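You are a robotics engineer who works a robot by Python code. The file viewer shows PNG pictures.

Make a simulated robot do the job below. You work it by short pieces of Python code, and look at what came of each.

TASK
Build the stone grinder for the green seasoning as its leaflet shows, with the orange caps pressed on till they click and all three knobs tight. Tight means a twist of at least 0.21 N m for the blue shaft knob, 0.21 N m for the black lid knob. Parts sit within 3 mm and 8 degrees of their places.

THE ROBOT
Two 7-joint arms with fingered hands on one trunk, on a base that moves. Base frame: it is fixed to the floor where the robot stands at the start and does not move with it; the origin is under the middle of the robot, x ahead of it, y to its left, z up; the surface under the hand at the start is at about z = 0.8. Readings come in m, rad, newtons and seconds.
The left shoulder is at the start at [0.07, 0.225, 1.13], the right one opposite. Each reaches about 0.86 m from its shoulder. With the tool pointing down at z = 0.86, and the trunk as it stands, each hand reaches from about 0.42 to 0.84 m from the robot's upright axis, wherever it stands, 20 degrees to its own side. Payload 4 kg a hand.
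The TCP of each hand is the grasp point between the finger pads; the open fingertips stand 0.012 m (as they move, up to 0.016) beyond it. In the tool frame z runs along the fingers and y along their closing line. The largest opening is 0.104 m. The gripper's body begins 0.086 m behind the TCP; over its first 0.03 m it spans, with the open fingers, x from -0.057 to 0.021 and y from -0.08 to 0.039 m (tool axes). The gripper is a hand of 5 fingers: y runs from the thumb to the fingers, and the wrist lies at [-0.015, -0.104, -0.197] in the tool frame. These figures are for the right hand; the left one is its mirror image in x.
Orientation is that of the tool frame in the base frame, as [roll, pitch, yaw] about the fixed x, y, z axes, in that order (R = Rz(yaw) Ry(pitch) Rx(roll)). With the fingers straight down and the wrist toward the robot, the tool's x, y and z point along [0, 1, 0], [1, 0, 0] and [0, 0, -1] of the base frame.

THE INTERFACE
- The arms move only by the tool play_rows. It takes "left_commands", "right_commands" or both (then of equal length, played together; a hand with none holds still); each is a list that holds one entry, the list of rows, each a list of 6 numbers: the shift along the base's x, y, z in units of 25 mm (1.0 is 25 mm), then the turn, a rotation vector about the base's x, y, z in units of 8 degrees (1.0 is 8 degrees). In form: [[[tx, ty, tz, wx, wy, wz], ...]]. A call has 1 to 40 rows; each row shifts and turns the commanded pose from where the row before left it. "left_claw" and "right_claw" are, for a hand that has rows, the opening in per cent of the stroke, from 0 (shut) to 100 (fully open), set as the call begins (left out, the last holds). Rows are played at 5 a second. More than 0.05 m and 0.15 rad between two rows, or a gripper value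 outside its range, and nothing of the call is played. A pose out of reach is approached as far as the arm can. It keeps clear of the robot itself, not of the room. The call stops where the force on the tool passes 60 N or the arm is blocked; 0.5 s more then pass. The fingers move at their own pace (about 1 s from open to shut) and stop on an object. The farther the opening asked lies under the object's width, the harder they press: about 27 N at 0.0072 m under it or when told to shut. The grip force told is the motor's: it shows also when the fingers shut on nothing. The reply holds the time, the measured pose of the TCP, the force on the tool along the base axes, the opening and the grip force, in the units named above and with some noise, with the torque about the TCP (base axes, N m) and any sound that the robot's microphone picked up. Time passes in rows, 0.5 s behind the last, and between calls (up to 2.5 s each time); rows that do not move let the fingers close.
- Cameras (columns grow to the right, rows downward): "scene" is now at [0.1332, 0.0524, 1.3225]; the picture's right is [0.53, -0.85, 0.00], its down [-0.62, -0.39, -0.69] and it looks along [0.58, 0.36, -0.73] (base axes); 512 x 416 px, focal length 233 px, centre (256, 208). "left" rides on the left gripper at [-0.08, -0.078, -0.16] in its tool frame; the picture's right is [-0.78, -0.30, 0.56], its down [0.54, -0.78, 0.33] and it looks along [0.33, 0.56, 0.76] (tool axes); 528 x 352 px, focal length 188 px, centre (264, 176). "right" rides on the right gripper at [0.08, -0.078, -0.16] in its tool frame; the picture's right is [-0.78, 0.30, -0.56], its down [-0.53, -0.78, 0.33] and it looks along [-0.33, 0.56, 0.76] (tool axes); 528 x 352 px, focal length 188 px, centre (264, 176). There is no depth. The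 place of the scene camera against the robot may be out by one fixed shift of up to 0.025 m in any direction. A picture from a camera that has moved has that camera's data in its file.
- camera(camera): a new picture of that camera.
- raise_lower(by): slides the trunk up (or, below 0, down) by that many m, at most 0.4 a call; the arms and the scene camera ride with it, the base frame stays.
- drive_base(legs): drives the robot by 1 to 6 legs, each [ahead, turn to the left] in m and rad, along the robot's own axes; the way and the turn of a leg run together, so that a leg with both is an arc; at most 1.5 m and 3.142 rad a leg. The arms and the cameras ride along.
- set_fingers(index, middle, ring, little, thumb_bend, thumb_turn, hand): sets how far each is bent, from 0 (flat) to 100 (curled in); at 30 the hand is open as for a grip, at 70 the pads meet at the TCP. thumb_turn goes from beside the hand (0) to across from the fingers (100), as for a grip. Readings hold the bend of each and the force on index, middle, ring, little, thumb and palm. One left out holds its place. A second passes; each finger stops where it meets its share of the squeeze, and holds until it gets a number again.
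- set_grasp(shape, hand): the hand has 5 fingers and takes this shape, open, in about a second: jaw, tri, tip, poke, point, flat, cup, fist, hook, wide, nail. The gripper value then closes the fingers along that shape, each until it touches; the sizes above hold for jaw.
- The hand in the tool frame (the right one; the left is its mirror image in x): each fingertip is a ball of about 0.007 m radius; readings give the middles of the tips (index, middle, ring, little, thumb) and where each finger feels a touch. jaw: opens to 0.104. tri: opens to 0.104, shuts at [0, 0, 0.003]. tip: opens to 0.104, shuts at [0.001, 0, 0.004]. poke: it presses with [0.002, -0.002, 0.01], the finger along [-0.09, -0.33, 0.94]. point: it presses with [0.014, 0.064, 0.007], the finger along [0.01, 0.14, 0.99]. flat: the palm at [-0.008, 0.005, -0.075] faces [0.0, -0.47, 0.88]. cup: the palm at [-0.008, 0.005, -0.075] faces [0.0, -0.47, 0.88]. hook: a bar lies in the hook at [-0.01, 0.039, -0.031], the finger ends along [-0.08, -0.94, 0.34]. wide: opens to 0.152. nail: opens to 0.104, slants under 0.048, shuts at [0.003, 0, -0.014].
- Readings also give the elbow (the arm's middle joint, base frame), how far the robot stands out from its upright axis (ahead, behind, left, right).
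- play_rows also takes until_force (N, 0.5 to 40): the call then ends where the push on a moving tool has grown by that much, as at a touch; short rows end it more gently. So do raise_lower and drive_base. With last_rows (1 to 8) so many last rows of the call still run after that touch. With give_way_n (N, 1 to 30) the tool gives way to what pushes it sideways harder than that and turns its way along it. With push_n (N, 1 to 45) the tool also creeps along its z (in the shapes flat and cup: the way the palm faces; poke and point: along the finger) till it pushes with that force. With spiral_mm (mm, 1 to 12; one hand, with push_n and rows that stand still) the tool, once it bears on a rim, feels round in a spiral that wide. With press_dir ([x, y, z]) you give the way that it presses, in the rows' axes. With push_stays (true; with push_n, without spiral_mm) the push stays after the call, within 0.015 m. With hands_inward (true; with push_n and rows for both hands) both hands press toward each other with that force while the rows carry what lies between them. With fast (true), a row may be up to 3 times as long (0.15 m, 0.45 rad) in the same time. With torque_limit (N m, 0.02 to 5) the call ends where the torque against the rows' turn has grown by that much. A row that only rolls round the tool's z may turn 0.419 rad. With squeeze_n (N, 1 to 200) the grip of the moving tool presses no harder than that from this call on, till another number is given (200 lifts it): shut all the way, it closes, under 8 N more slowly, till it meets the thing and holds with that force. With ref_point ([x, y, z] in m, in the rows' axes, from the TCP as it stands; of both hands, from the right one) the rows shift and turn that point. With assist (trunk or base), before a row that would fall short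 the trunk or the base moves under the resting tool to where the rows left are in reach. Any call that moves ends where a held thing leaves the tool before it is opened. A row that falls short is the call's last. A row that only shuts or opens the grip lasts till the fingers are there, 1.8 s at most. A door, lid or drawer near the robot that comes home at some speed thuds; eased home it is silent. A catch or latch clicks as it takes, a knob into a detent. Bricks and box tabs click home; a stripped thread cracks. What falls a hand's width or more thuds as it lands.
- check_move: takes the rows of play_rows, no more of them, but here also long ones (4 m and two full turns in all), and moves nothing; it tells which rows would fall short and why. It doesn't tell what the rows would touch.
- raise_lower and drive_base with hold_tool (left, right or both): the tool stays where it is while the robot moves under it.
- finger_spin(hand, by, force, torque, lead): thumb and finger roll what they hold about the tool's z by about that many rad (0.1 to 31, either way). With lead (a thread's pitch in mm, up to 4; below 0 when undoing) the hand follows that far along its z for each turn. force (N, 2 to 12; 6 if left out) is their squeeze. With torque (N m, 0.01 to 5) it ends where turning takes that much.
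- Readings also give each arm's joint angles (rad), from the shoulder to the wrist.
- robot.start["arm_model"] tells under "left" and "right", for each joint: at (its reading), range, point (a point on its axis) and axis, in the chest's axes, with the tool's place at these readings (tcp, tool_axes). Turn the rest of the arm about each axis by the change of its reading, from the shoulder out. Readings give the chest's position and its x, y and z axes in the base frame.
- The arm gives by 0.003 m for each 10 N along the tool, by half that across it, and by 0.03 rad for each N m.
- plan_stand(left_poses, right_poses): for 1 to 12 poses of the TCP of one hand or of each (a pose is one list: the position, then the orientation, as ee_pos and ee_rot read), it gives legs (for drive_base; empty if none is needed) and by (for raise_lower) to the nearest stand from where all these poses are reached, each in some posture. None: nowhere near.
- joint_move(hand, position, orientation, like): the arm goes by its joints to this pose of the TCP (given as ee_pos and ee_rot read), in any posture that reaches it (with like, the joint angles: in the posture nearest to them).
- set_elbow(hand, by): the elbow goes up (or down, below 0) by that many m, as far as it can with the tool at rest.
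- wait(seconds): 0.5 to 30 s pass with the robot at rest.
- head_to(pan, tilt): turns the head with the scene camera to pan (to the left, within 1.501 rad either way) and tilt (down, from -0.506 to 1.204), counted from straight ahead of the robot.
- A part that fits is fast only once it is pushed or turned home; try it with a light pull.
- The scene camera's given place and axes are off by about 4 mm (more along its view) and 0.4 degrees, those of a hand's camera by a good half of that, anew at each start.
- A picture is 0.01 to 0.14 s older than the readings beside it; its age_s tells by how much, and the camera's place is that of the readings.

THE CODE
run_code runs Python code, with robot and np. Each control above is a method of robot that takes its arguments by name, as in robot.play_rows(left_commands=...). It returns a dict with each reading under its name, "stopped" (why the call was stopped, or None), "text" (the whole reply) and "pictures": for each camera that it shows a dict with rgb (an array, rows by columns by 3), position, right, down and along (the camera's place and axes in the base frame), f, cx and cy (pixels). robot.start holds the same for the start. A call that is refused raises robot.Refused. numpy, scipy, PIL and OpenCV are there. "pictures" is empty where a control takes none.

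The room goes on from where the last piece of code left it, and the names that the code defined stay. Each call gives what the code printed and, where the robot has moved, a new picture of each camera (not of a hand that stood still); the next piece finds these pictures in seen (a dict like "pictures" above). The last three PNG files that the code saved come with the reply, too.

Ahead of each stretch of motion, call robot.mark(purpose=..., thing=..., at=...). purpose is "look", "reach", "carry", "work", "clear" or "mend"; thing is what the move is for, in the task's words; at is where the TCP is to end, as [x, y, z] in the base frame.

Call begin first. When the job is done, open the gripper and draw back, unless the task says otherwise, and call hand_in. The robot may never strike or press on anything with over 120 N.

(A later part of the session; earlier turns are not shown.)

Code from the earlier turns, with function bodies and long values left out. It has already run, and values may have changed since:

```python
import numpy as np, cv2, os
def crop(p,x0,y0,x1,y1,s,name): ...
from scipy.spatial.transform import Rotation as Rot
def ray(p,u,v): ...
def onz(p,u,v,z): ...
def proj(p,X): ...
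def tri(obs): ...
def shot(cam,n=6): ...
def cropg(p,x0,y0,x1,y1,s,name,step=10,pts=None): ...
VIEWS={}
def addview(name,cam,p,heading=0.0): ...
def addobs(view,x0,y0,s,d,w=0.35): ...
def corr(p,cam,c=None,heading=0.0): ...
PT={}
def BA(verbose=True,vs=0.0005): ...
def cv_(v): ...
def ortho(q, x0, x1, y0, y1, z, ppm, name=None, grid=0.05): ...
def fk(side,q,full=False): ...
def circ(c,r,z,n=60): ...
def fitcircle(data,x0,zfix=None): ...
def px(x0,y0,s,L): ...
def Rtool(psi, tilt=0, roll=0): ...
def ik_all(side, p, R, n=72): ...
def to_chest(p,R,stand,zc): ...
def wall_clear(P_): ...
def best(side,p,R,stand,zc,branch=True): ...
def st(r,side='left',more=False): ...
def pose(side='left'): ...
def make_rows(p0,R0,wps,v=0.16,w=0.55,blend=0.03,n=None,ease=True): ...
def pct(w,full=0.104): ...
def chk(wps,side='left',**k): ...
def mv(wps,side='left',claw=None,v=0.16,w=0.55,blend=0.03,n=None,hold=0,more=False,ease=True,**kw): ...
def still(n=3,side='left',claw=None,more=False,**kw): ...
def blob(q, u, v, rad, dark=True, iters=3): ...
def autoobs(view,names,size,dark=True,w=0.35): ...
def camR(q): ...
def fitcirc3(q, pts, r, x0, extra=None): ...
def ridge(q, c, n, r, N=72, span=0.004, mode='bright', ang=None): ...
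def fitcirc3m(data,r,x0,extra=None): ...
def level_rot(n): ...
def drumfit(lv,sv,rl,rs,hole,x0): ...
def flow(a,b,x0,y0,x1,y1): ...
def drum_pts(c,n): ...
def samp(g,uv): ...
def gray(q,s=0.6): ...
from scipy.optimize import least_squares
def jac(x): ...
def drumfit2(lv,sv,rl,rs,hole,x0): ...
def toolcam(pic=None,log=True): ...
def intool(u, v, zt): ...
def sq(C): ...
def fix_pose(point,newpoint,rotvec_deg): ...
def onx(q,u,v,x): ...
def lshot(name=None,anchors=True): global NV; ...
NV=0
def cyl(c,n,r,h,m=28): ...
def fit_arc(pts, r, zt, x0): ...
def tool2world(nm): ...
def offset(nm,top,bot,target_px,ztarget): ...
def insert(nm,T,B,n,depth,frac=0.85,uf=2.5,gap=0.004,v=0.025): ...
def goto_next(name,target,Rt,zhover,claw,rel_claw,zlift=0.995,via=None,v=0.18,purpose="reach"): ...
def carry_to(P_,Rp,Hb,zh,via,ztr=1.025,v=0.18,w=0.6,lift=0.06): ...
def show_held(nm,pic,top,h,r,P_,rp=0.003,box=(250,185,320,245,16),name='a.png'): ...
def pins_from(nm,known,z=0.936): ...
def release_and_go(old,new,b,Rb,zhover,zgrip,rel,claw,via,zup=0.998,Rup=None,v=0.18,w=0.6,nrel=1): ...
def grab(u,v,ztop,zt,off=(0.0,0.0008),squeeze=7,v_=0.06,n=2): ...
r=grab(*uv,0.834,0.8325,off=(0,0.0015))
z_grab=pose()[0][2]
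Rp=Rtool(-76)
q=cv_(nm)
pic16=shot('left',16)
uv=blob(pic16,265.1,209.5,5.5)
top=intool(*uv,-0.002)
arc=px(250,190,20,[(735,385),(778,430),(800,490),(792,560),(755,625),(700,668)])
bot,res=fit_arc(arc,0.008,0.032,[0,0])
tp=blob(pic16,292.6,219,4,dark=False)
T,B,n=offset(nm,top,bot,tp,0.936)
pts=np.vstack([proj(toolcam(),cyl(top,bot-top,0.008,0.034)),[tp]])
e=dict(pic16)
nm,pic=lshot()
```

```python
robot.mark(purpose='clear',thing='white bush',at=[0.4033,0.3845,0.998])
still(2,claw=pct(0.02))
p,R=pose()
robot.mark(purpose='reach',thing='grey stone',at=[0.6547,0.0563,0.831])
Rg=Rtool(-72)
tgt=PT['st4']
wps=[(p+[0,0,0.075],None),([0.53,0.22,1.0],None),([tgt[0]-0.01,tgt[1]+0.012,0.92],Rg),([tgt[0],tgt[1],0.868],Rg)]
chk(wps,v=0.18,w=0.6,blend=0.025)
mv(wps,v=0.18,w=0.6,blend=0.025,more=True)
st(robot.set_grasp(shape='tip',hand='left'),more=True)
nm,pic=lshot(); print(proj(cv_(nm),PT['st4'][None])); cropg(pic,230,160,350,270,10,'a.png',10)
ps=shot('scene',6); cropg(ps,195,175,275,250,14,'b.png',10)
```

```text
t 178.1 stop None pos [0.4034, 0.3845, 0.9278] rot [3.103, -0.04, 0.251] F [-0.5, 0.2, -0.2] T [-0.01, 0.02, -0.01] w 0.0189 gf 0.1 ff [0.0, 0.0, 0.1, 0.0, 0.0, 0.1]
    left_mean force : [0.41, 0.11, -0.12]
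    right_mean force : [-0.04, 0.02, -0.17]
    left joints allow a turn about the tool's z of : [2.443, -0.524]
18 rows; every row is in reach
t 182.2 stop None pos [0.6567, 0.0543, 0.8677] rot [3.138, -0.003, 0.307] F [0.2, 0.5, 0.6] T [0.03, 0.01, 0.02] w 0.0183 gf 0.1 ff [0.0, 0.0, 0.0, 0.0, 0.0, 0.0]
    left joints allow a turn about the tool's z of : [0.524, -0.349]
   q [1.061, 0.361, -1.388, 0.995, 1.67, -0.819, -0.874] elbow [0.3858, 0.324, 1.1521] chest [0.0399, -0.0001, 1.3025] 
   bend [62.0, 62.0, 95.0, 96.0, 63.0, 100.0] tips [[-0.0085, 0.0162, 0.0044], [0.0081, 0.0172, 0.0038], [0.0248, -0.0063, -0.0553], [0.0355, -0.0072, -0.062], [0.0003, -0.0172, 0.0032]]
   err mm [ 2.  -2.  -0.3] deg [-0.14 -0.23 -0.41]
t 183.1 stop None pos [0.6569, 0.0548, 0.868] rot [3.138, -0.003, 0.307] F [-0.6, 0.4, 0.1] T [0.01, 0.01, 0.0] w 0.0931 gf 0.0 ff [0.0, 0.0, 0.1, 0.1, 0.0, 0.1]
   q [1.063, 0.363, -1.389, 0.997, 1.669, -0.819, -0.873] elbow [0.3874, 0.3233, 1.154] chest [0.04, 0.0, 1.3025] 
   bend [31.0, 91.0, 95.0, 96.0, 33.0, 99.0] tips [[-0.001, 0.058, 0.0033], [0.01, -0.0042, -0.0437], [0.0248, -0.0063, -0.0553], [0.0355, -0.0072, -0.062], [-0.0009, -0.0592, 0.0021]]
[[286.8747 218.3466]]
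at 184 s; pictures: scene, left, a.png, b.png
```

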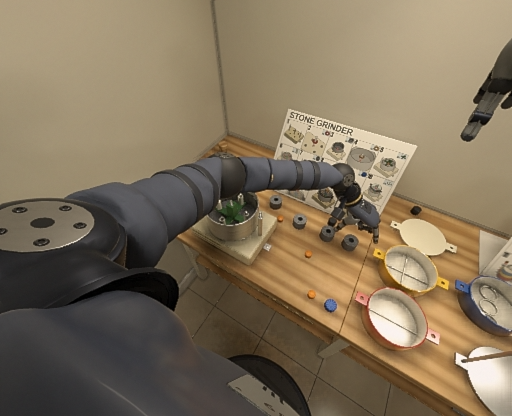

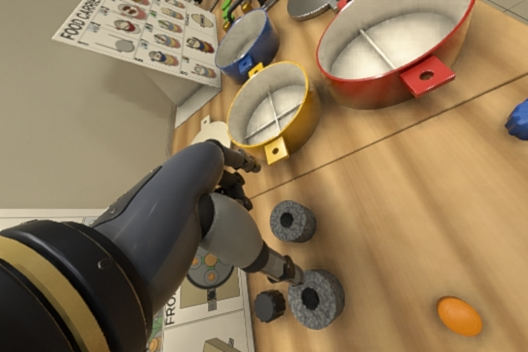

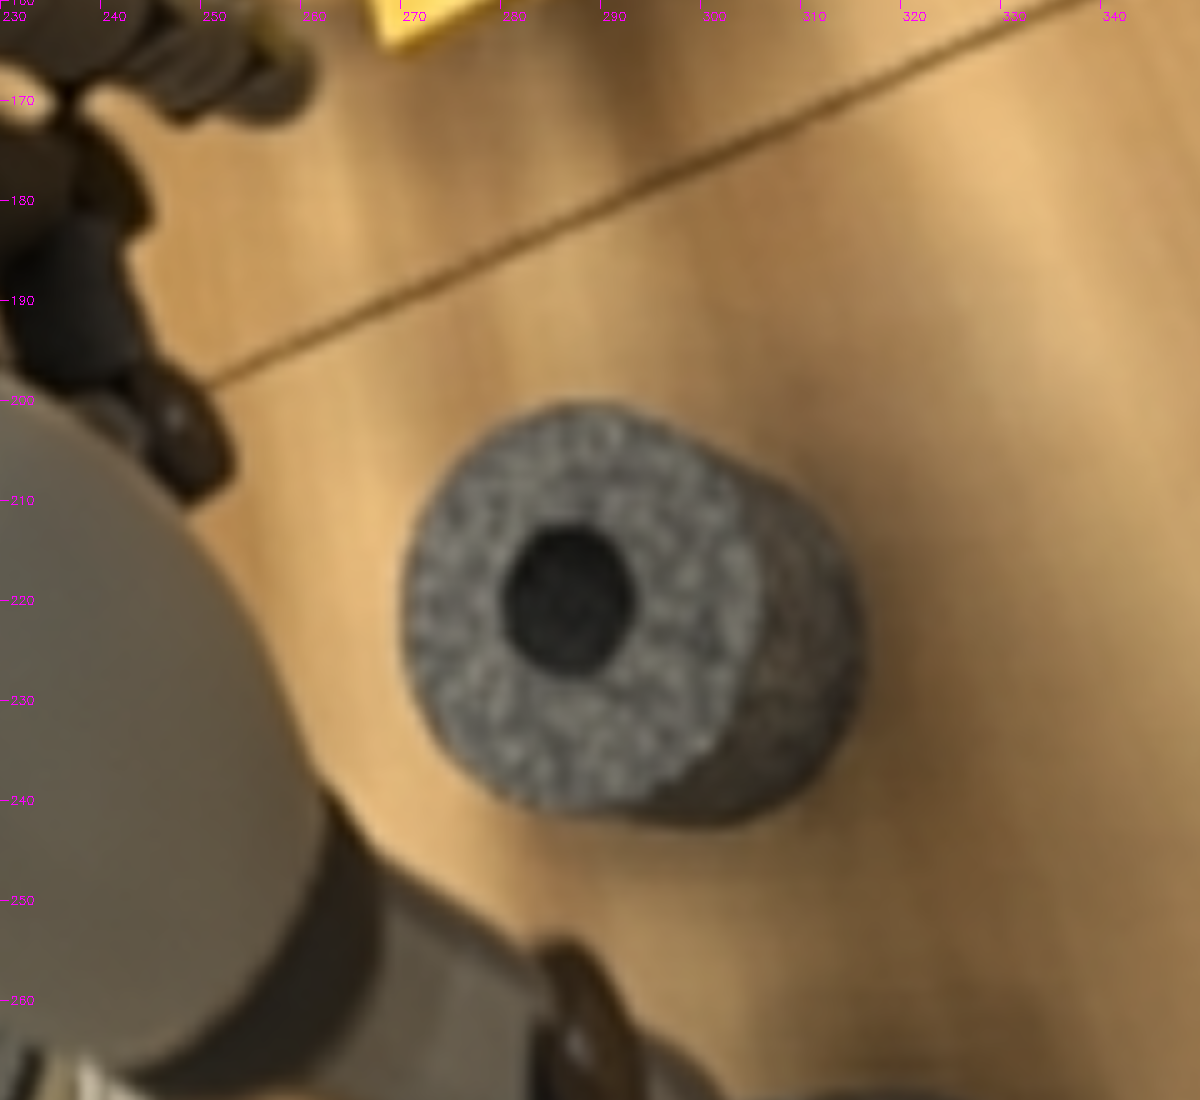

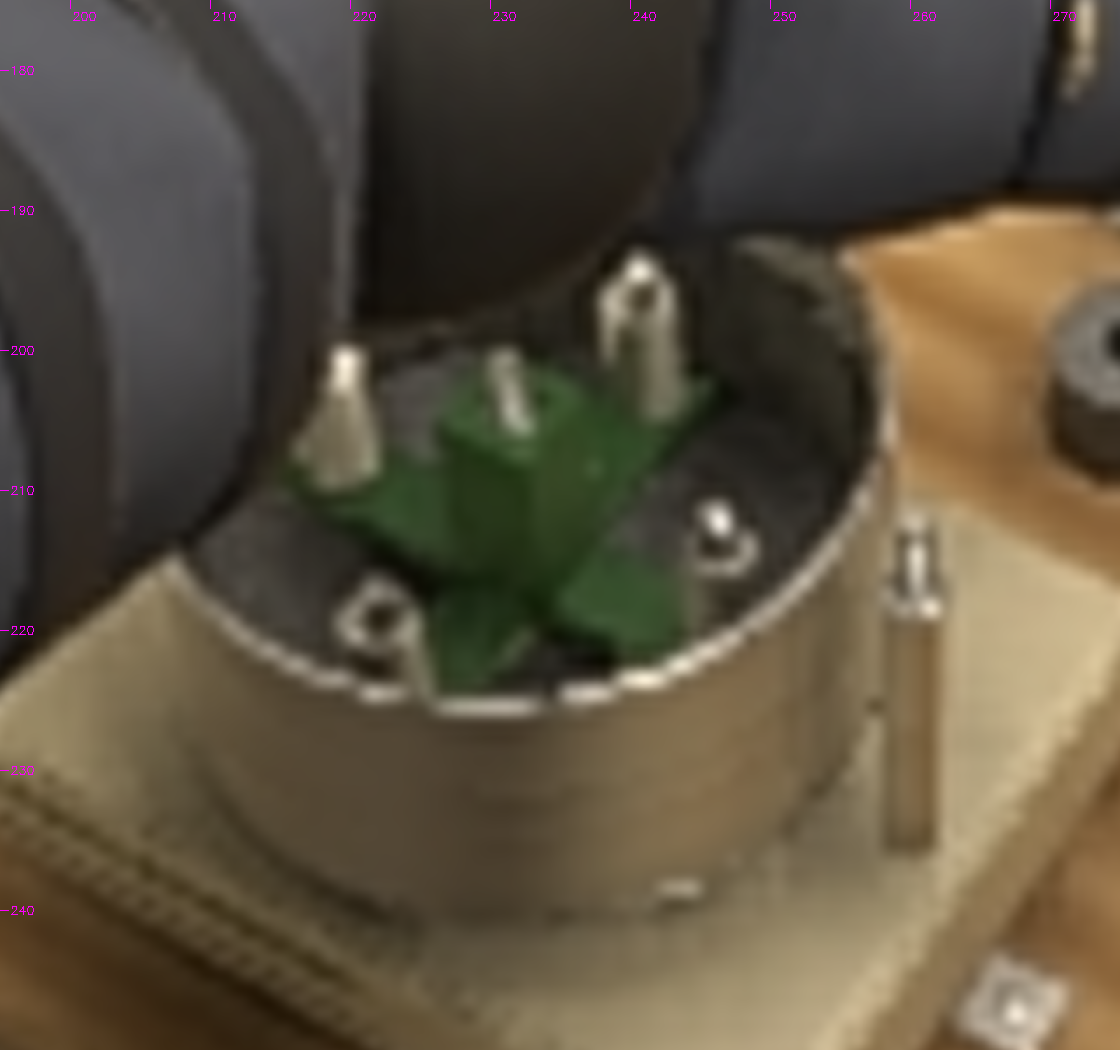

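```python
pic16=shot('left',16); q=cv_(nm); qt=toolcam(); p,R=pose()
def edge_ring(pic,qc,c,r,z,band=0.003,sign=1,angs=None,chan=None,n=48):
    # radial edge search around a circle on plane z (in camera qc's frame); returns px points
    g=pic['rgb'].astype(np.float32); g=g.mean(2) if chan is None else chan(g)
    out=[]
    for a in (np.linspace(0,2*np.pi,n,endpoint=False) if angs is None else np.radians(angs)):
        rr=np.linspace(r-band,r+band,41); Pp=np.stack([c[0]+rr*np.cos(a),c[1]+rr*np.sin(a),np.full(41,z)],1); uv=proj(qc,Pp)
        v=cv2.remap(g,(uv[:,0]-.5).astype(np.float32)[None],(uv[:,1]-.5).astype(np.float32)[None],cv2.INTER_CUBIC)[0]
        d=np.gradient(np.convolve(np.pad(v,2,'edge'),np.ones(5)/5,'valid'))*sign; k=np.argmax(d)
        if 1<k<39: out.append((uv[k,0],uv[k,1],d[k]))
    return np.array(out)
def fitc(qc,uv,z,r=None):
    Pp=np.array([onz(qc,u,v,z)[:2] for u,v in uv[:,:2]]); x0=[*Pp.mean(0),0.01]
    s=least_squares(lambda x:(np.linalg.norm(Pp-x[:2],axis=1)-(x[2] if r is None else r))*1000,x0,loss='soft_l1',f_scale=0.3)
    return s.x,np.std(s.fun)
zt=p[2]-0.8325
c0=intool(286.8,220,zt)
h=edge_ring(pic16,qt,c0,0.0085,zt); print('hole',fitc(qt,h,zt))
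o=edge_ring(pic16,qt,c0,0.023,zt,chan=lambda g:g[...,0]-g[...,2]); o=o[o[:,2]>2.0]; print('outer',fitc(qt,o,zt),len(o))
cropg(pic16,260,190,330,250,16,'a.png',10,pts=np.vstack([h[:,:2],o[:,:2]]))
print(c0,zt)
```

```text
hole (array([-0.0014, -0.0034,  0.0085]), np.float64(0.2598224195998925))
outer (array([-0.002 , -0.0038,  0.0228]), np.float64(0.3688594027323803)) 33
[-0.0016 -0.0036  0.0355] 0.035499999999999976
at 187 s; pictures: a.png
```

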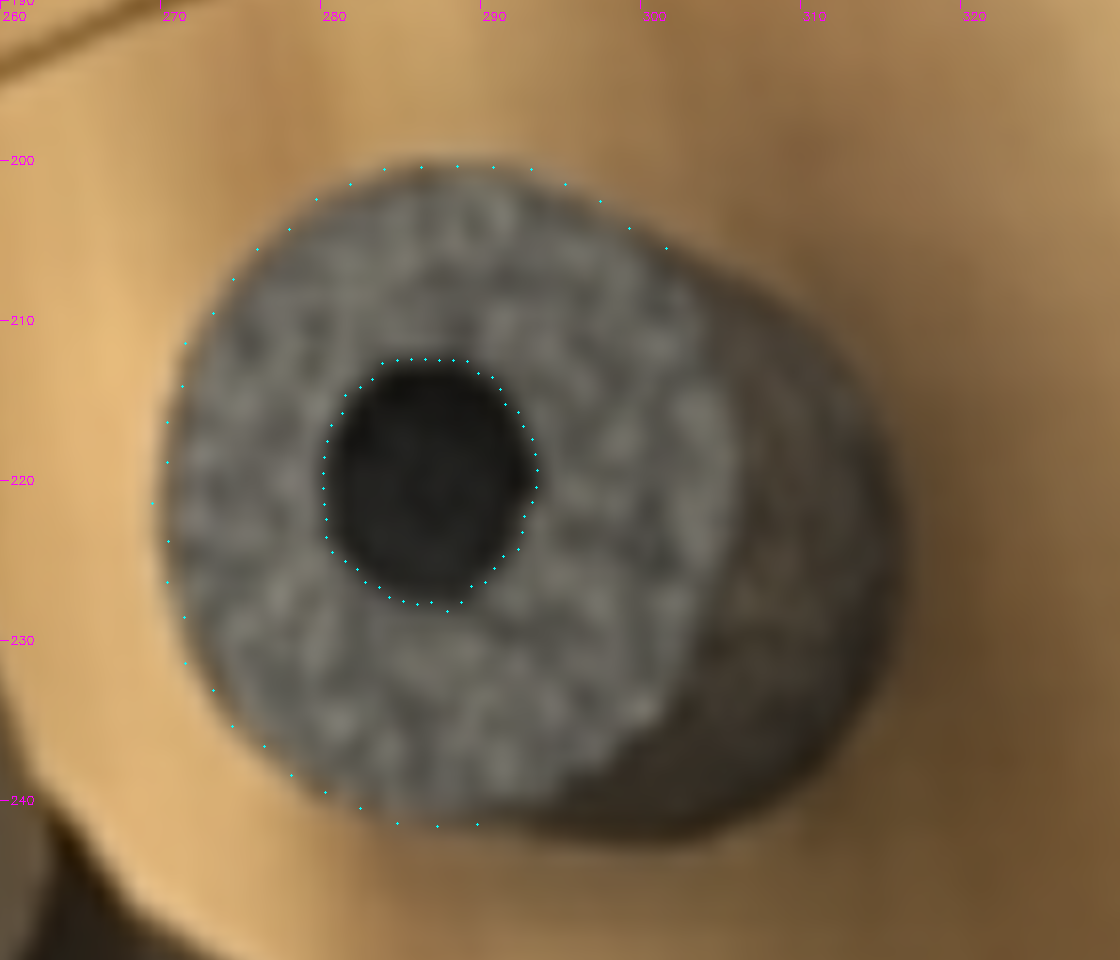

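```python
def grab2(X,zt,off,wopen,squeeze,v_=0.06,n=2,side='left'):
    p,R=pose(side); d=R@np.array([X[0]-off[0],X[1]-off[1],0]); dz=zt-p[2]
    mv([(p+d+[0,0,dz*0.35],None),(p+d+[0,0,dz],None)],side=side,v=v_,blend=0.005,claw=None if wopen is None else pct(wopen),more=True)
    return still(n,side=side,claw=0,squeeze_n=squeeze,more=True)
r=grab2([-0.0016,-0.0036],0.8305,(-0.0005,-0.0005),0.057,12)
nm,pic=lshot(); cropg(pic,230,170,330,260,12,'a.png',10)
```

```text
t 190.8 stop None pos [0.6542, 0.0582, 0.8304] rot [3.138, -0.003, 0.307] F [-0.2, 0.4, -0.5] T [-0.01, 0.02, -0.01] w 0.0565 gf 0.0 ff [0.0, 0.0, 0.0, 0.1, 0.0, 0.0]
    left joints allow a turn about the tool's z of : [0.349, -0.349]
   q [1.0, 0.314, -1.36, 0.883, 1.688, -0.794, -0.984] elbow [0.3818, 0.3097, 1.1335] chest [0.04, 0.0, 1.3025] 
   bend [48.0, 93.0, 95.0, 96.0, 48.0, 100.0] tips [[0.0005, 0.0353, 0.0042], [0.0098, -0.0036, -0.0474], [0.0248, -0.0063, -0.0553], [0.0355, -0.0072, -0.062], [-0.0001, -0.0362, 0.0028]]
   err mm [-0.7  0.8 -0.1] deg [0. 0. 0.]
t 192.5 stop None pos [0.6544, 0.0585, 0.8308] rot [3.138, -0.003, 0.307] F [0.2, 0.4, 0.3] T [-0.03, -0.01, 0.01] w 0.0398 gf 12.1 ff [11.3, 0.0, 0.0, 0.0, 11.4, 0.0]
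    left_mean force : [0.14, -0.16, 0.12]
    left_touch : [[-0.001, 0.0218, 0.0041], None, None, None, [0.0013, -0.0226, 0.0032]]
    right_mean force : [-0.09, 0.12, 0.12]
    left joints allow a turn about the tool's z of : [0.349, -0.349]
   q [1.0, 0.316, -1.36, 0.885, 1.686, -0.794, -0.983] elbow [0.38, 0.3083, 1.1364] chest [0.0401, 0.0, 1.3025] 
   bend [55.0, 97.0, 99.0, 100.0, 55.0, 100.0] tips [[-0.0006, 0.0262, 0.004], [0.009, -0.0042, -0.0538], [0.0248, -0.0072, -0.0618], [0.0362, -0.0069, -0.0667], [0.0006, -0.028, 0.0031]]
at 192 s; pictures: scene, left, a.png
```

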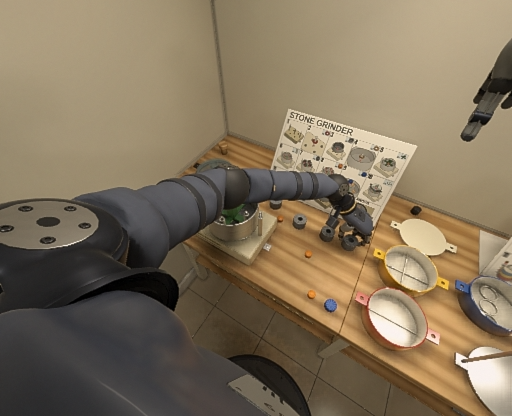

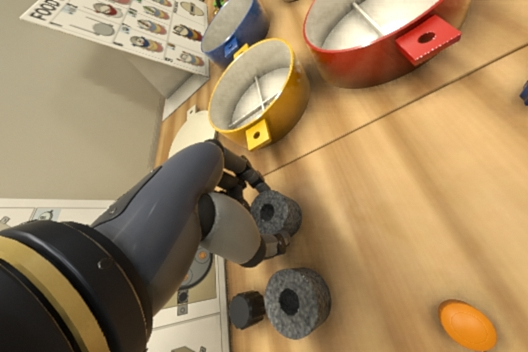

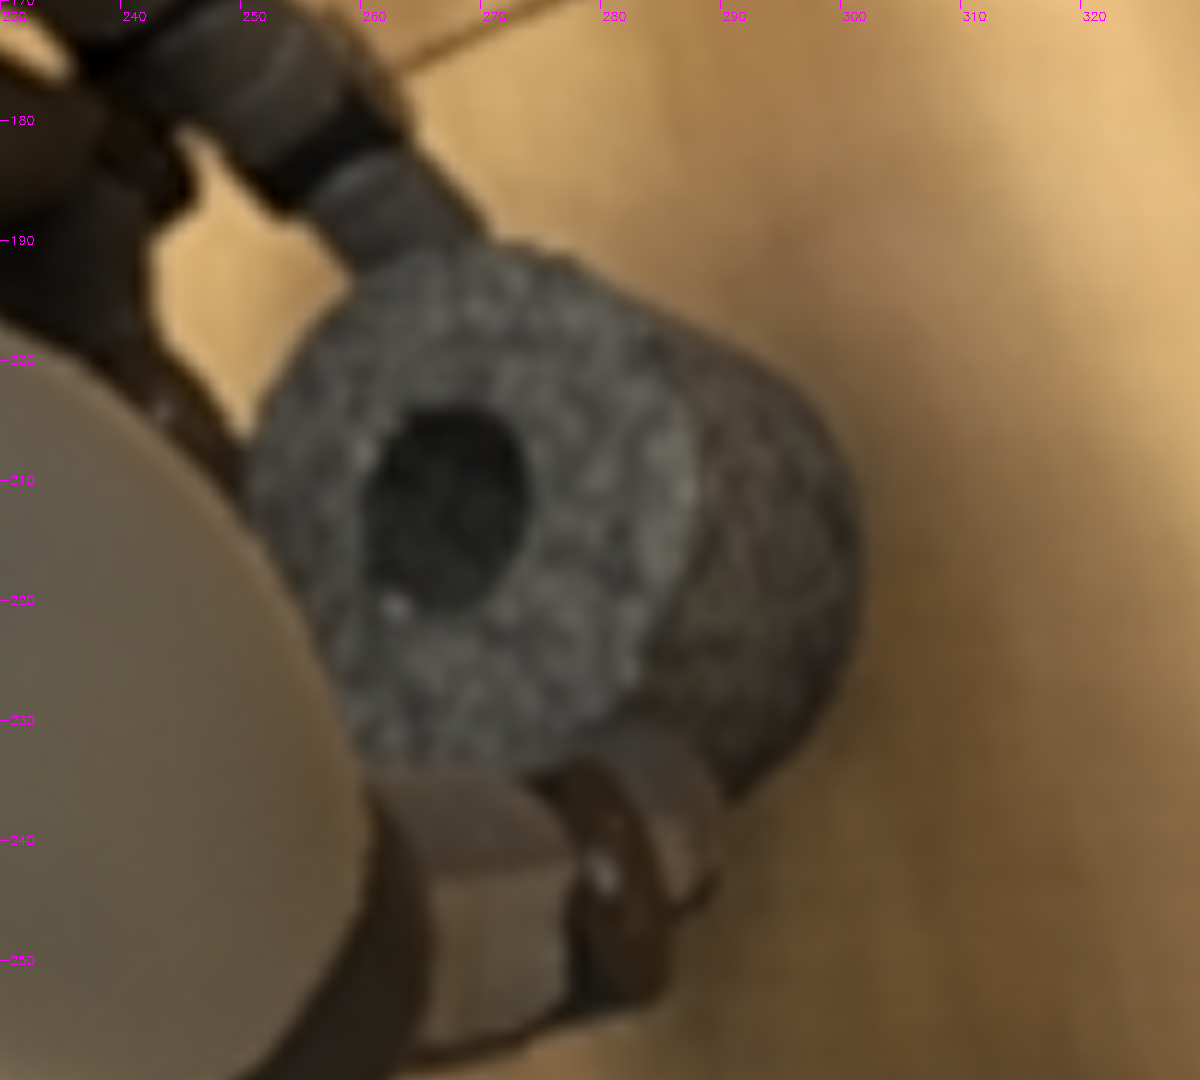

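```python
def stone_in_hand(pic,zt,c0=None,show=True,arc=np.arange(150,261,6)):
    qt=toolcam()
    if c0 is None:
        uv=blob(pic,267,212.5,11); c0=intool(*uv,zt)
    h=edge_ring(pic,qt,c0,0.0085,zt); xh,sh=fitc(qt,h,zt); top=np.array([xh[0],xh[1],zt])
    print('hole',xh,round(sh,2))
    return top,h
pic16=shot('left',12); ZT=pose()[0][2]-0.8325; print(ZT)
top0,h=stone_in_hand(pic16,ZT)
o=edge_ring(pic16,toolcam(),top0,0.0228,ZT+0.0325,chan=lambda g:g[...,0],angs=np.arange(170,271,6)); print(fitc(toolcam(),o,ZT+0.0325,0.0228))
cropg(pic16,240,180,310,250,14,'b.png',10,pts=np.vstack([h[:,:2],o[:,:2]]))
robot.mark(purpose='carry',thing='grey stone',at=[0.5085,0.3974,0.932])
Rp=Rtool(-80)
carry_to(PT['pF'],Rp,[top0[0],top0[1],0.0],0.992,[([0.60,0.2,1.02],None)],v=0.16)
nm,pic=lshot(); 
q=cv_(nm); print(proj(q,np.array([PT[k] for k in ['pF','pL','pN','pR','shaft']])))
cropg(pic,240,180,310,250,14,'a.png',10); cropg(pic,200,120,440,330,5,'c.png',20)
```

```text
-0.0017000000000000348
hole [-0.0004 -0.0006  0.0085] 0.31
(array([-0.0004, -0.0008,  0.01  ]), np.float64(0.1726155876300105))
18 rows; every row is in reach
t 196.6 stop None pos [0.5064, 0.3955, 0.9912] rot [3.141, 0.002, 0.172] F [0.1, -0.8, -1.7] T [-0.01, 0.01, 0.0] w 0.0395 gf 11.9 ff [11.5, 0.0, 0.1, 0.1, 11.5, 0.1]
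    left_touch : [[-0.0012, 0.0225, 0.0039], None, None, None, [-0.0003, -0.0225, 0.0034]]
    left joints allow a turn about the tool's z of : [2.094, -3.665]
   q [0.993, 1.302, -1.201, 1.501, 2.086, -1.201, -1.4] elbow [0.2031, 0.5385, 1.2518] chest [0.0397, 0.0005, 1.3049] 
   bend [55.0, 100.0, 100.0, 100.0, 55.0, 100.0] tips [[-0.0006, 0.0262, 0.004], [0.0093, -0.0026, -0.0578], [0.0252, -0.0057, -0.0649], [0.0369, -0.0044, -0.0706], [0.0006, -0.028, 0.0031]]
   err mm [-2.6 -1.3 -0.8] deg [-0.05  0.11 -0.15]
[[291.9222 222.0903]
 [355.1533 248.8554]
 [376.6816 178.5326]
 [311.2895 166.6691]
 [324.3519 197.4666]]
at 197 s; pictures: scene, left, b.png, a.png, c.png
```

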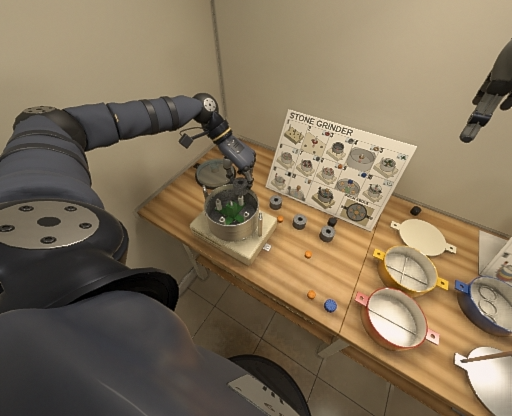

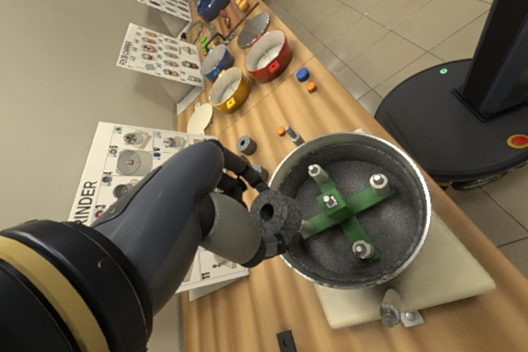

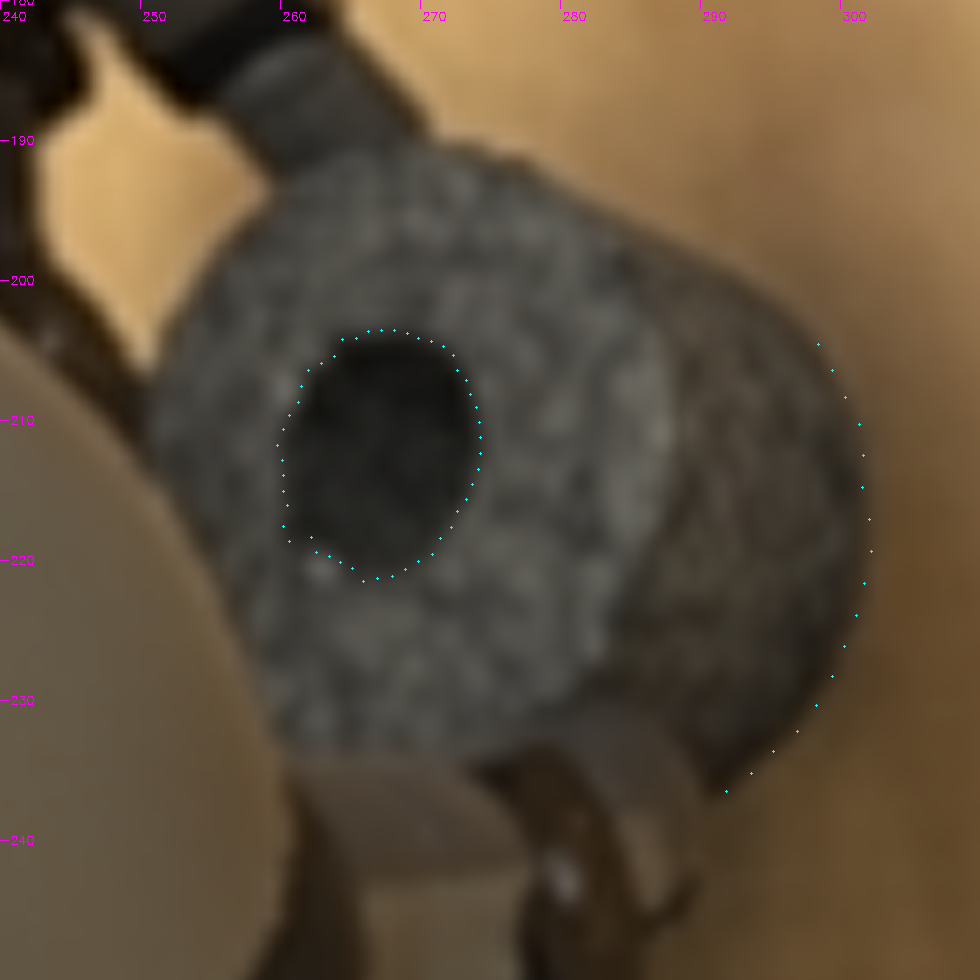

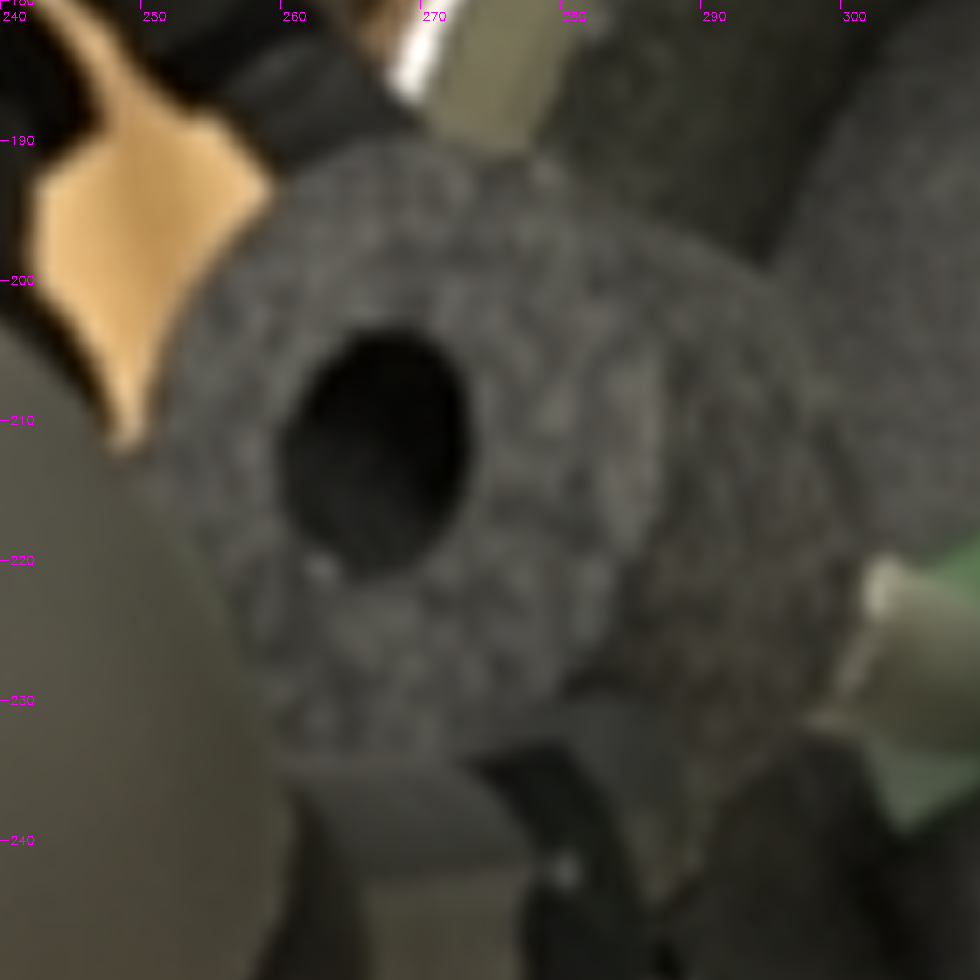

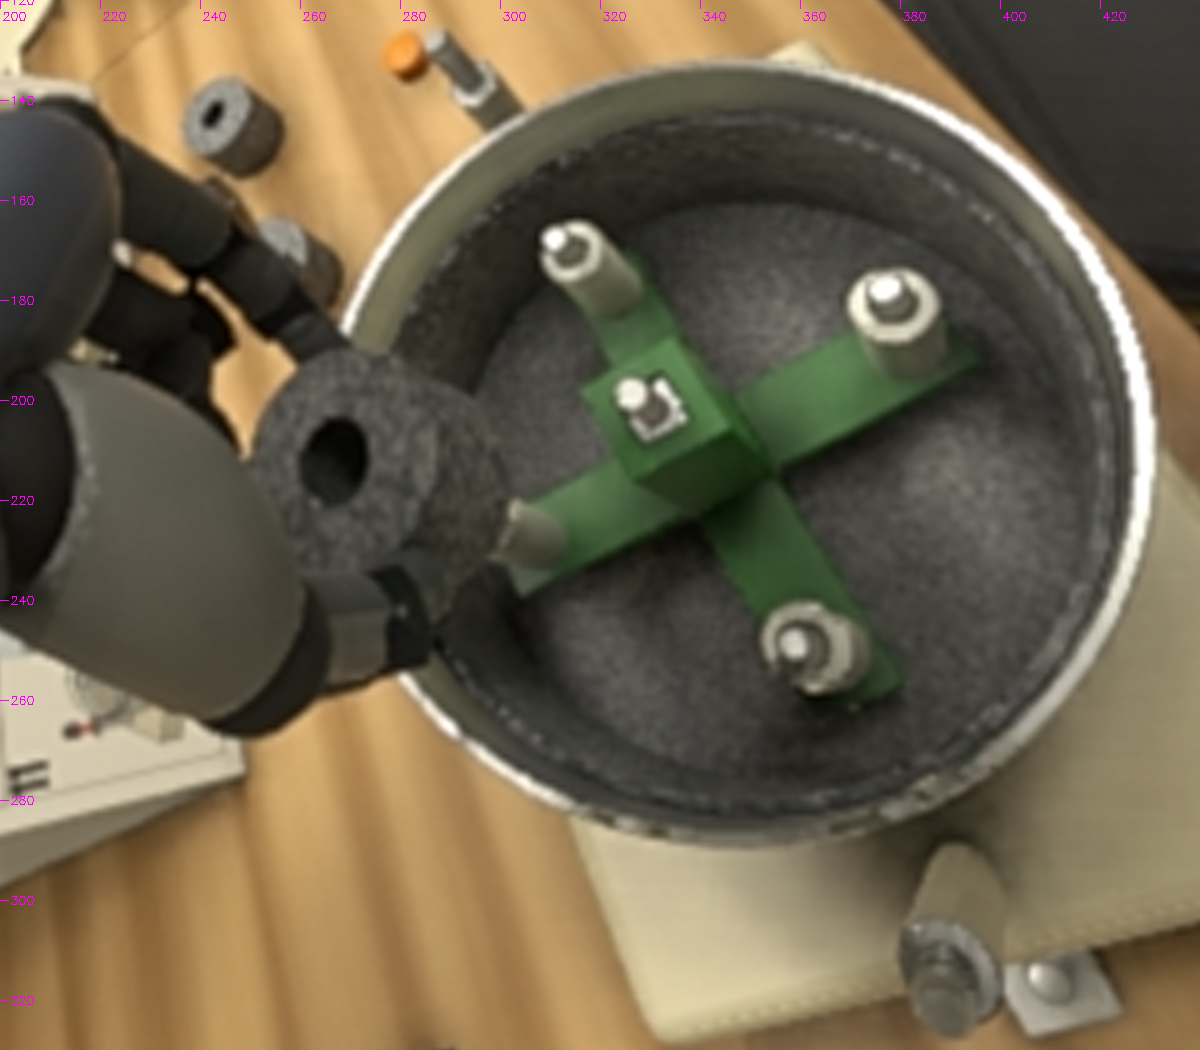

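```python
pic16=shot('left',16)
def regist(nm,pic,obs,rad=4,yaw=True):
    q=cv_(nm); A=[];Bw=[]
    for k,uv in obs.items():
        uv2=blob(pic,*uv,rad,dark=False) if rad else uv; W=onz(q,*uv2,PT[k][2]); A.append(PT[k][:2]); Bw.append(W[:2]); print('  ',k,np.round(uv2,1),np.round((W-PT[k])[:2]*1000,1))
    A=np.array(A);Bw=np.array(Bw); ca=A.mean(0); cb=Bw.mean(0)
    a=A-ca;b=Bw-cb; th=np.arctan2((a[:,0]*b[:,1]-a[:,1]*b[:,0]).sum(),(a*b).sum()) if (yaw and len(A)>1) else 0
    sc=np.sqrt((b**2).sum()/(a**2).sum()) if len(A)>1 else 1
    M=np.array([[np.cos(th),-np.sin(th)],[np.sin(th),np.cos(th)]]); print('  yaw',np.degrees(th).round(2),'scale',round(sc,4),'res',np.round(((a@M.T)-b)*1000,1).ravel())
    return lambda P_:np.array([*(M@(np.array(P_)[:2]-ca)+cb),P_[2]])
f=regist(nm,pic16,{'pL':(358.8,248.5),'pN':(377.2,178),'pR':(311,168),'shaft':(326.3,198.5)})
top,h=stone_in_hand(pic16,ZT)
e=dict(pic16); e['rgb']=np.clip(pic16['rgb'].astype(float)*2,0,255).astype(np.uint8)
T=f(PT['pF']); q=cv_(nm)
cropg(e,240,180,320,250,14,'a.png',10,pts=np.vstack([proj(toolcam(),cyl(top,[0,0,1],0.0228,0.0325,60)),proj(q,cyl(np.array([T[0],T[1],0.891]),[0,0,1],0.008,0.034))]))
pc,Rc=tool2world(nm); print(T,pc+Rc@top,pc+Rc@(top+[0,0,0.0325]))
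```

```text
pL [358.9 248.8] [-3.2  0.7]
   pN [377.  177.5] [-0.6 -0.9]
   pR [311.1 167.8] [0.7 1.3]
   shaft [326.4 198.8] [-1.5  2. ]
  yaw 2.29 scale 0.9981 res [-0.1  0.3 -0.3  0.1  0.1  0.3  0.3 -0.7]
hole [-0.0001 -0.0005  0.0084] 0.41
[0.5069 0.4007 0.9361] [0.5078 0.396  0.9928] [0.5076 0.396  0.9603]
at 197 s; pictures: a.png
```

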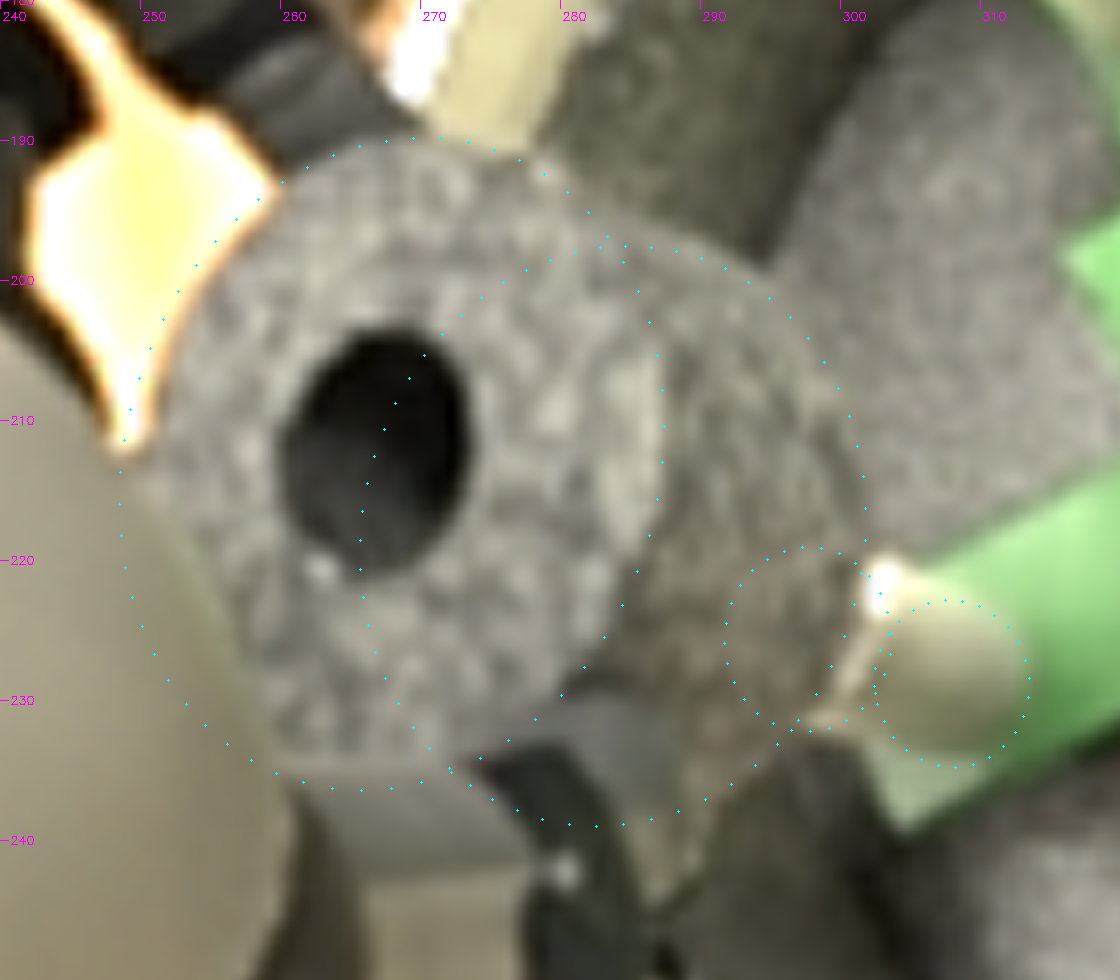

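```python
from scipy.ndimage import gaussian_filter
def hp(pic):
    g=np.log(pic['rgb'].astype(np.float32).mean(2)+8); a=gaussian_filter(g,0.5)-gaussian_filter(g,2.0); return (a/np.sqrt(gaussian_filter(a*a,4)+1e-5)).astype(np.float32)
def samp(g,uv): return cv2.remap(g,(uv[:,0]-.5).astype(np.float32)[None],(uv[:,1]-.5).astype(np.float32)[None],cv2.INTER_CUBIC)[0]
def stone_track(ref,cur,top,piv_z=0.0035):
    qt=toolcam(); Pp=[]
    for r in np.arange(0.0105,0.0211,0.0008):
        for a in np.arange(0,2*np.pi,0.0008/r): Pp.append(top+[r*np.cos(a),r*np.sin(a),0])
    for z in np.arange(0.004,0.029,0.0012):
        for a in np.radians(np.arange(180,250,2.)): Pp.append(top+[0.0228*np.cos(a),0.0228*np.sin(a),z])
    Pp=np.array(Pp); uv=proj(qt,Pp)
    m=(uv[:,1]<228.5)&((uv[:,1]-207)<(uv[:,0]-251)*2.0); Pp=Pp[m]; uv=uv[m]
    A=hp(ref);Bc=hp(cur); a=samp(A,uv); piv=np.array([top[0],top[1],piv_z])
    def tf(x,X): return (X-piv)@Rot.from_rotvec(np.radians(x[3:])).as_matrix().T+piv+x[:3]/1000
    res=lambda x:np.concatenate([samp(Bc,proj(qt,tf(x,Pp)))-a,x[:3]*1.5,x[3:]*0.1])
    bs=None
    for ry in (-4,0,4):
        s=least_squares(res,[0.01,0.01,0.01,0.01,ry+.01,0.01],diff_step=None,x_scale=1,jac=lambda x:np.stack([(res(x+e*0.15)-res(x-e*0.15))/0.3 for e in np.eye(6)],1),loss='soft_l1')
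        if bs is None or s.cost<bs.cost: bs=s
    x=bs.x; print('shift mm',x[:3].round(2),'rot deg',x[3:].round(1),'corr',np.corrcoef(samp(Bc,proj(qt,tf(x,Pp))),a)[0,1].round(2))
    return tf(x,top),tf(x,top+[0,0,0.0325])
ref=VIEWS['L%d'%(NV-1)]['p']
top,bot=stone_track(ref,pic16,top0); print(top,bot)
```

```text
shift mm [0.01 0.06 0.08] rot deg [ 0.2 -1.3 -0.1] corr 0.91
[-0.0002 -0.0006 -0.0016] [-0.001  -0.0007  0.0309]
at 197 s; pictures: none, as the robot has not moved
```

```python
pc,Rc=tool2world(nm); B=pc+Rc@bot; n=Rc@(top-bot); n/=np.linalg.norm(n); T2=T+[0,-0.0004,0]
print((T2-B)*1000,np.degrees(n[:2]))
insert(nm,T2,B,n,0.034,gap=0.016,uf=3)
nm,pic=lshot(); cropg(pic,220,150,350,270,9,'a.png',10)
```

```text
[  0.2243   4.2909 -24.1412] [ 1.6305 -0.0987]
t 198.9 stop stopped in row 9 (left hand): the force on the tool changed by as much as was asked; the commanded pose now lies on the row's line, as far along as the tool got pos [0.5067, 0.4009, 0.9578] rot [3.135, -0.022, 0.182] F [0.7, 0.5, -0.3] T [0.01, 0.0, 0.01] w 0.0395 gf 11.5 ff [11.7, 0.0, 0.0, 0.0, 11.6, 0.0]
    left_touch : [[-0.0006, 0.022, 0.0044], None, None, None, [0.0008, -0.0237, 0.0035]]
    left joints allow a turn about the tool's z of : [2.094, -0.873]
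    stopped in row 9 (left hand) : the force on the tool changed by as much as was asked; the commanded pose now lies on the row's line, as far along as the tool got
   q [0.962, 1.288, -1.26, 1.464, 2.117, -1.11, -1.489] elbow [0.2039, 0.5369, 1.2481] chest [0.04, 0.0008, 1.3049] 
   bend [55.0, 100.0, 100.0, 100.0, 55.0, 100.0] tips [[0.0003, 0.0264, 0.0043], [0.0093, -0.0026, -0.0578], [0.0252, -0.0057, -0.0649], [0.0369, -0.0044, -0.0706], [0.0006, -0.028, 0.0031]]
   err mm [ 0.8  1.1 24.7] deg [-0.02 -0.03  0.57]
at 199 s; pictures: scene, left, a.png
```

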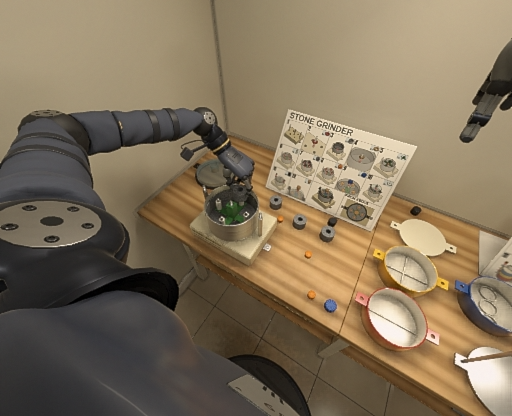

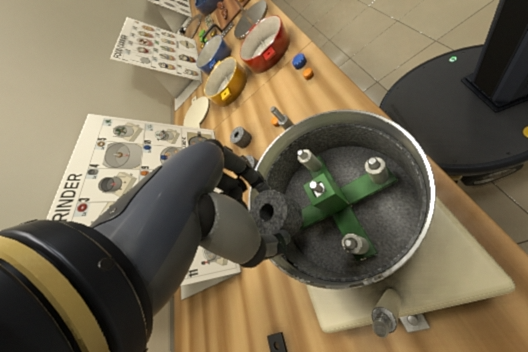

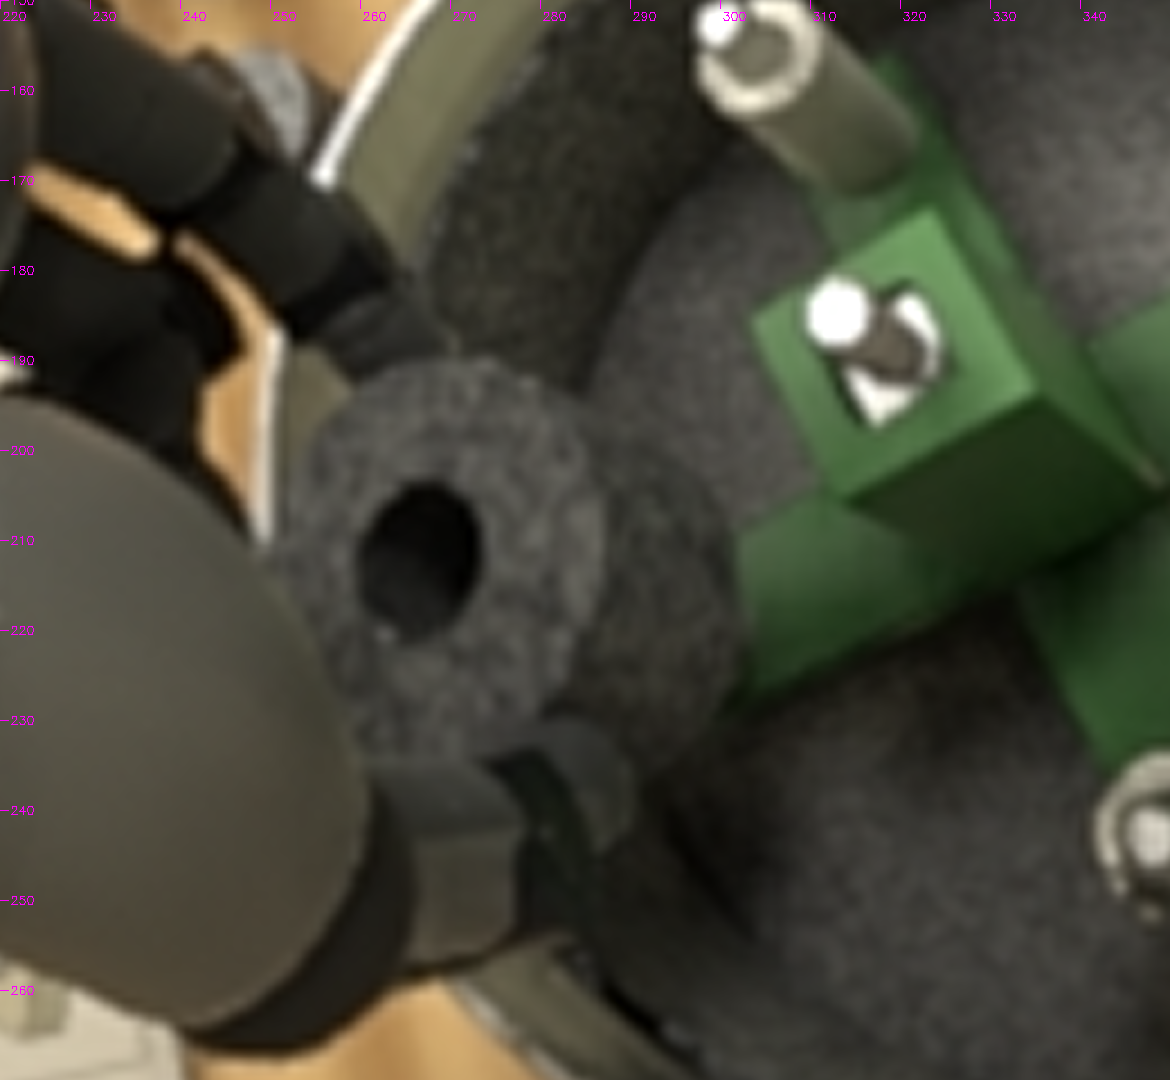

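```python
pic16=shot('left',16); q=cv_(nm)
PIN={k:f(PT[k]) for k in ['pF','pL','pN','pR','shaft']}
uvs={k:tuple(proj(q,PIN[k][None])[0]) for k in ['pL','pN','pR','shaft']}; print(uvs)
f=regist(nm,pic16,uvs,rad=4.5)
top,bot=stone_track(ref,pic16,top0)
pc,Rc=tool2world(nm); T=f(PT['pF']); B=pc+Rc@bot; n=Rc@(top-bot); n/=np.linalg.norm(n); print(T,B,(T-B)*1000,np.degrees(n[:2]))
# drum rim
c=f(PT['shaft'])
o=edge_ring(pic16,q,c,0.0795,0.9455,band=0.006,angs=np.arange(70,320,5),sign=1); print('rim inner',fitc(q,o,0.9455))
o2=edge_ring(pic16,q,c,0.0815,0.9455,band=0.004,angs=np.arange(70,320,5),sign=-1); print('rim outer',fitc(q,o2,0.9455), 'centre',c)
cropg(pic16,230,100,450,300,5.5,'a.png',20,pts=np.vstack([o[:,:2],o2[:,:2],proj(q,circ(c,0.075,0.925))]))
```

```text
{'pL': (np.float64(350.81038591222864), np.float64(244.01297757515192)), 'pN': (np.float64(373.5473184410277), np.float64(160.66708378933936)), 'pR': (np.float64(300.05370663929705), np.float64(153.5768418848564)), 'shaft': (np.float64(313.1344631082353), np.float64(185.21296172978185))}
   pL [348.3 243. ] [-1.7 -0.2]
   pN [372.2 161.1] [ 0.2 -0.9]
   pR [300.  152.6] [0.6 0.4]
   shaft [313.1 184.8] [-1.3  0.9]
  yaw 1.35 scale 0.9937 res [-0.1  0.4 -0.6  0.   0.   0.1  0.7 -0.5]
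shift mm [ 0.09  0.12 -0.03] rot deg [-0.3 -2.1  0.2] corr 0.87
[0.5077 0.399  0.9361] [0.5078 0.399  0.9251] [-0.0761 -0.0359 10.9993] [0.8029 0.8369]
rim inner (array([0.4573, 0.3889, 0.0803]), np.float64(0.7291492860486886))
rim outer (array([0.4579, 0.389 , 0.0831]), np.float64(1.546508892278425)) centre [0.4575 0.3892 0.9553]
at 199 s; pictures: a.png
```

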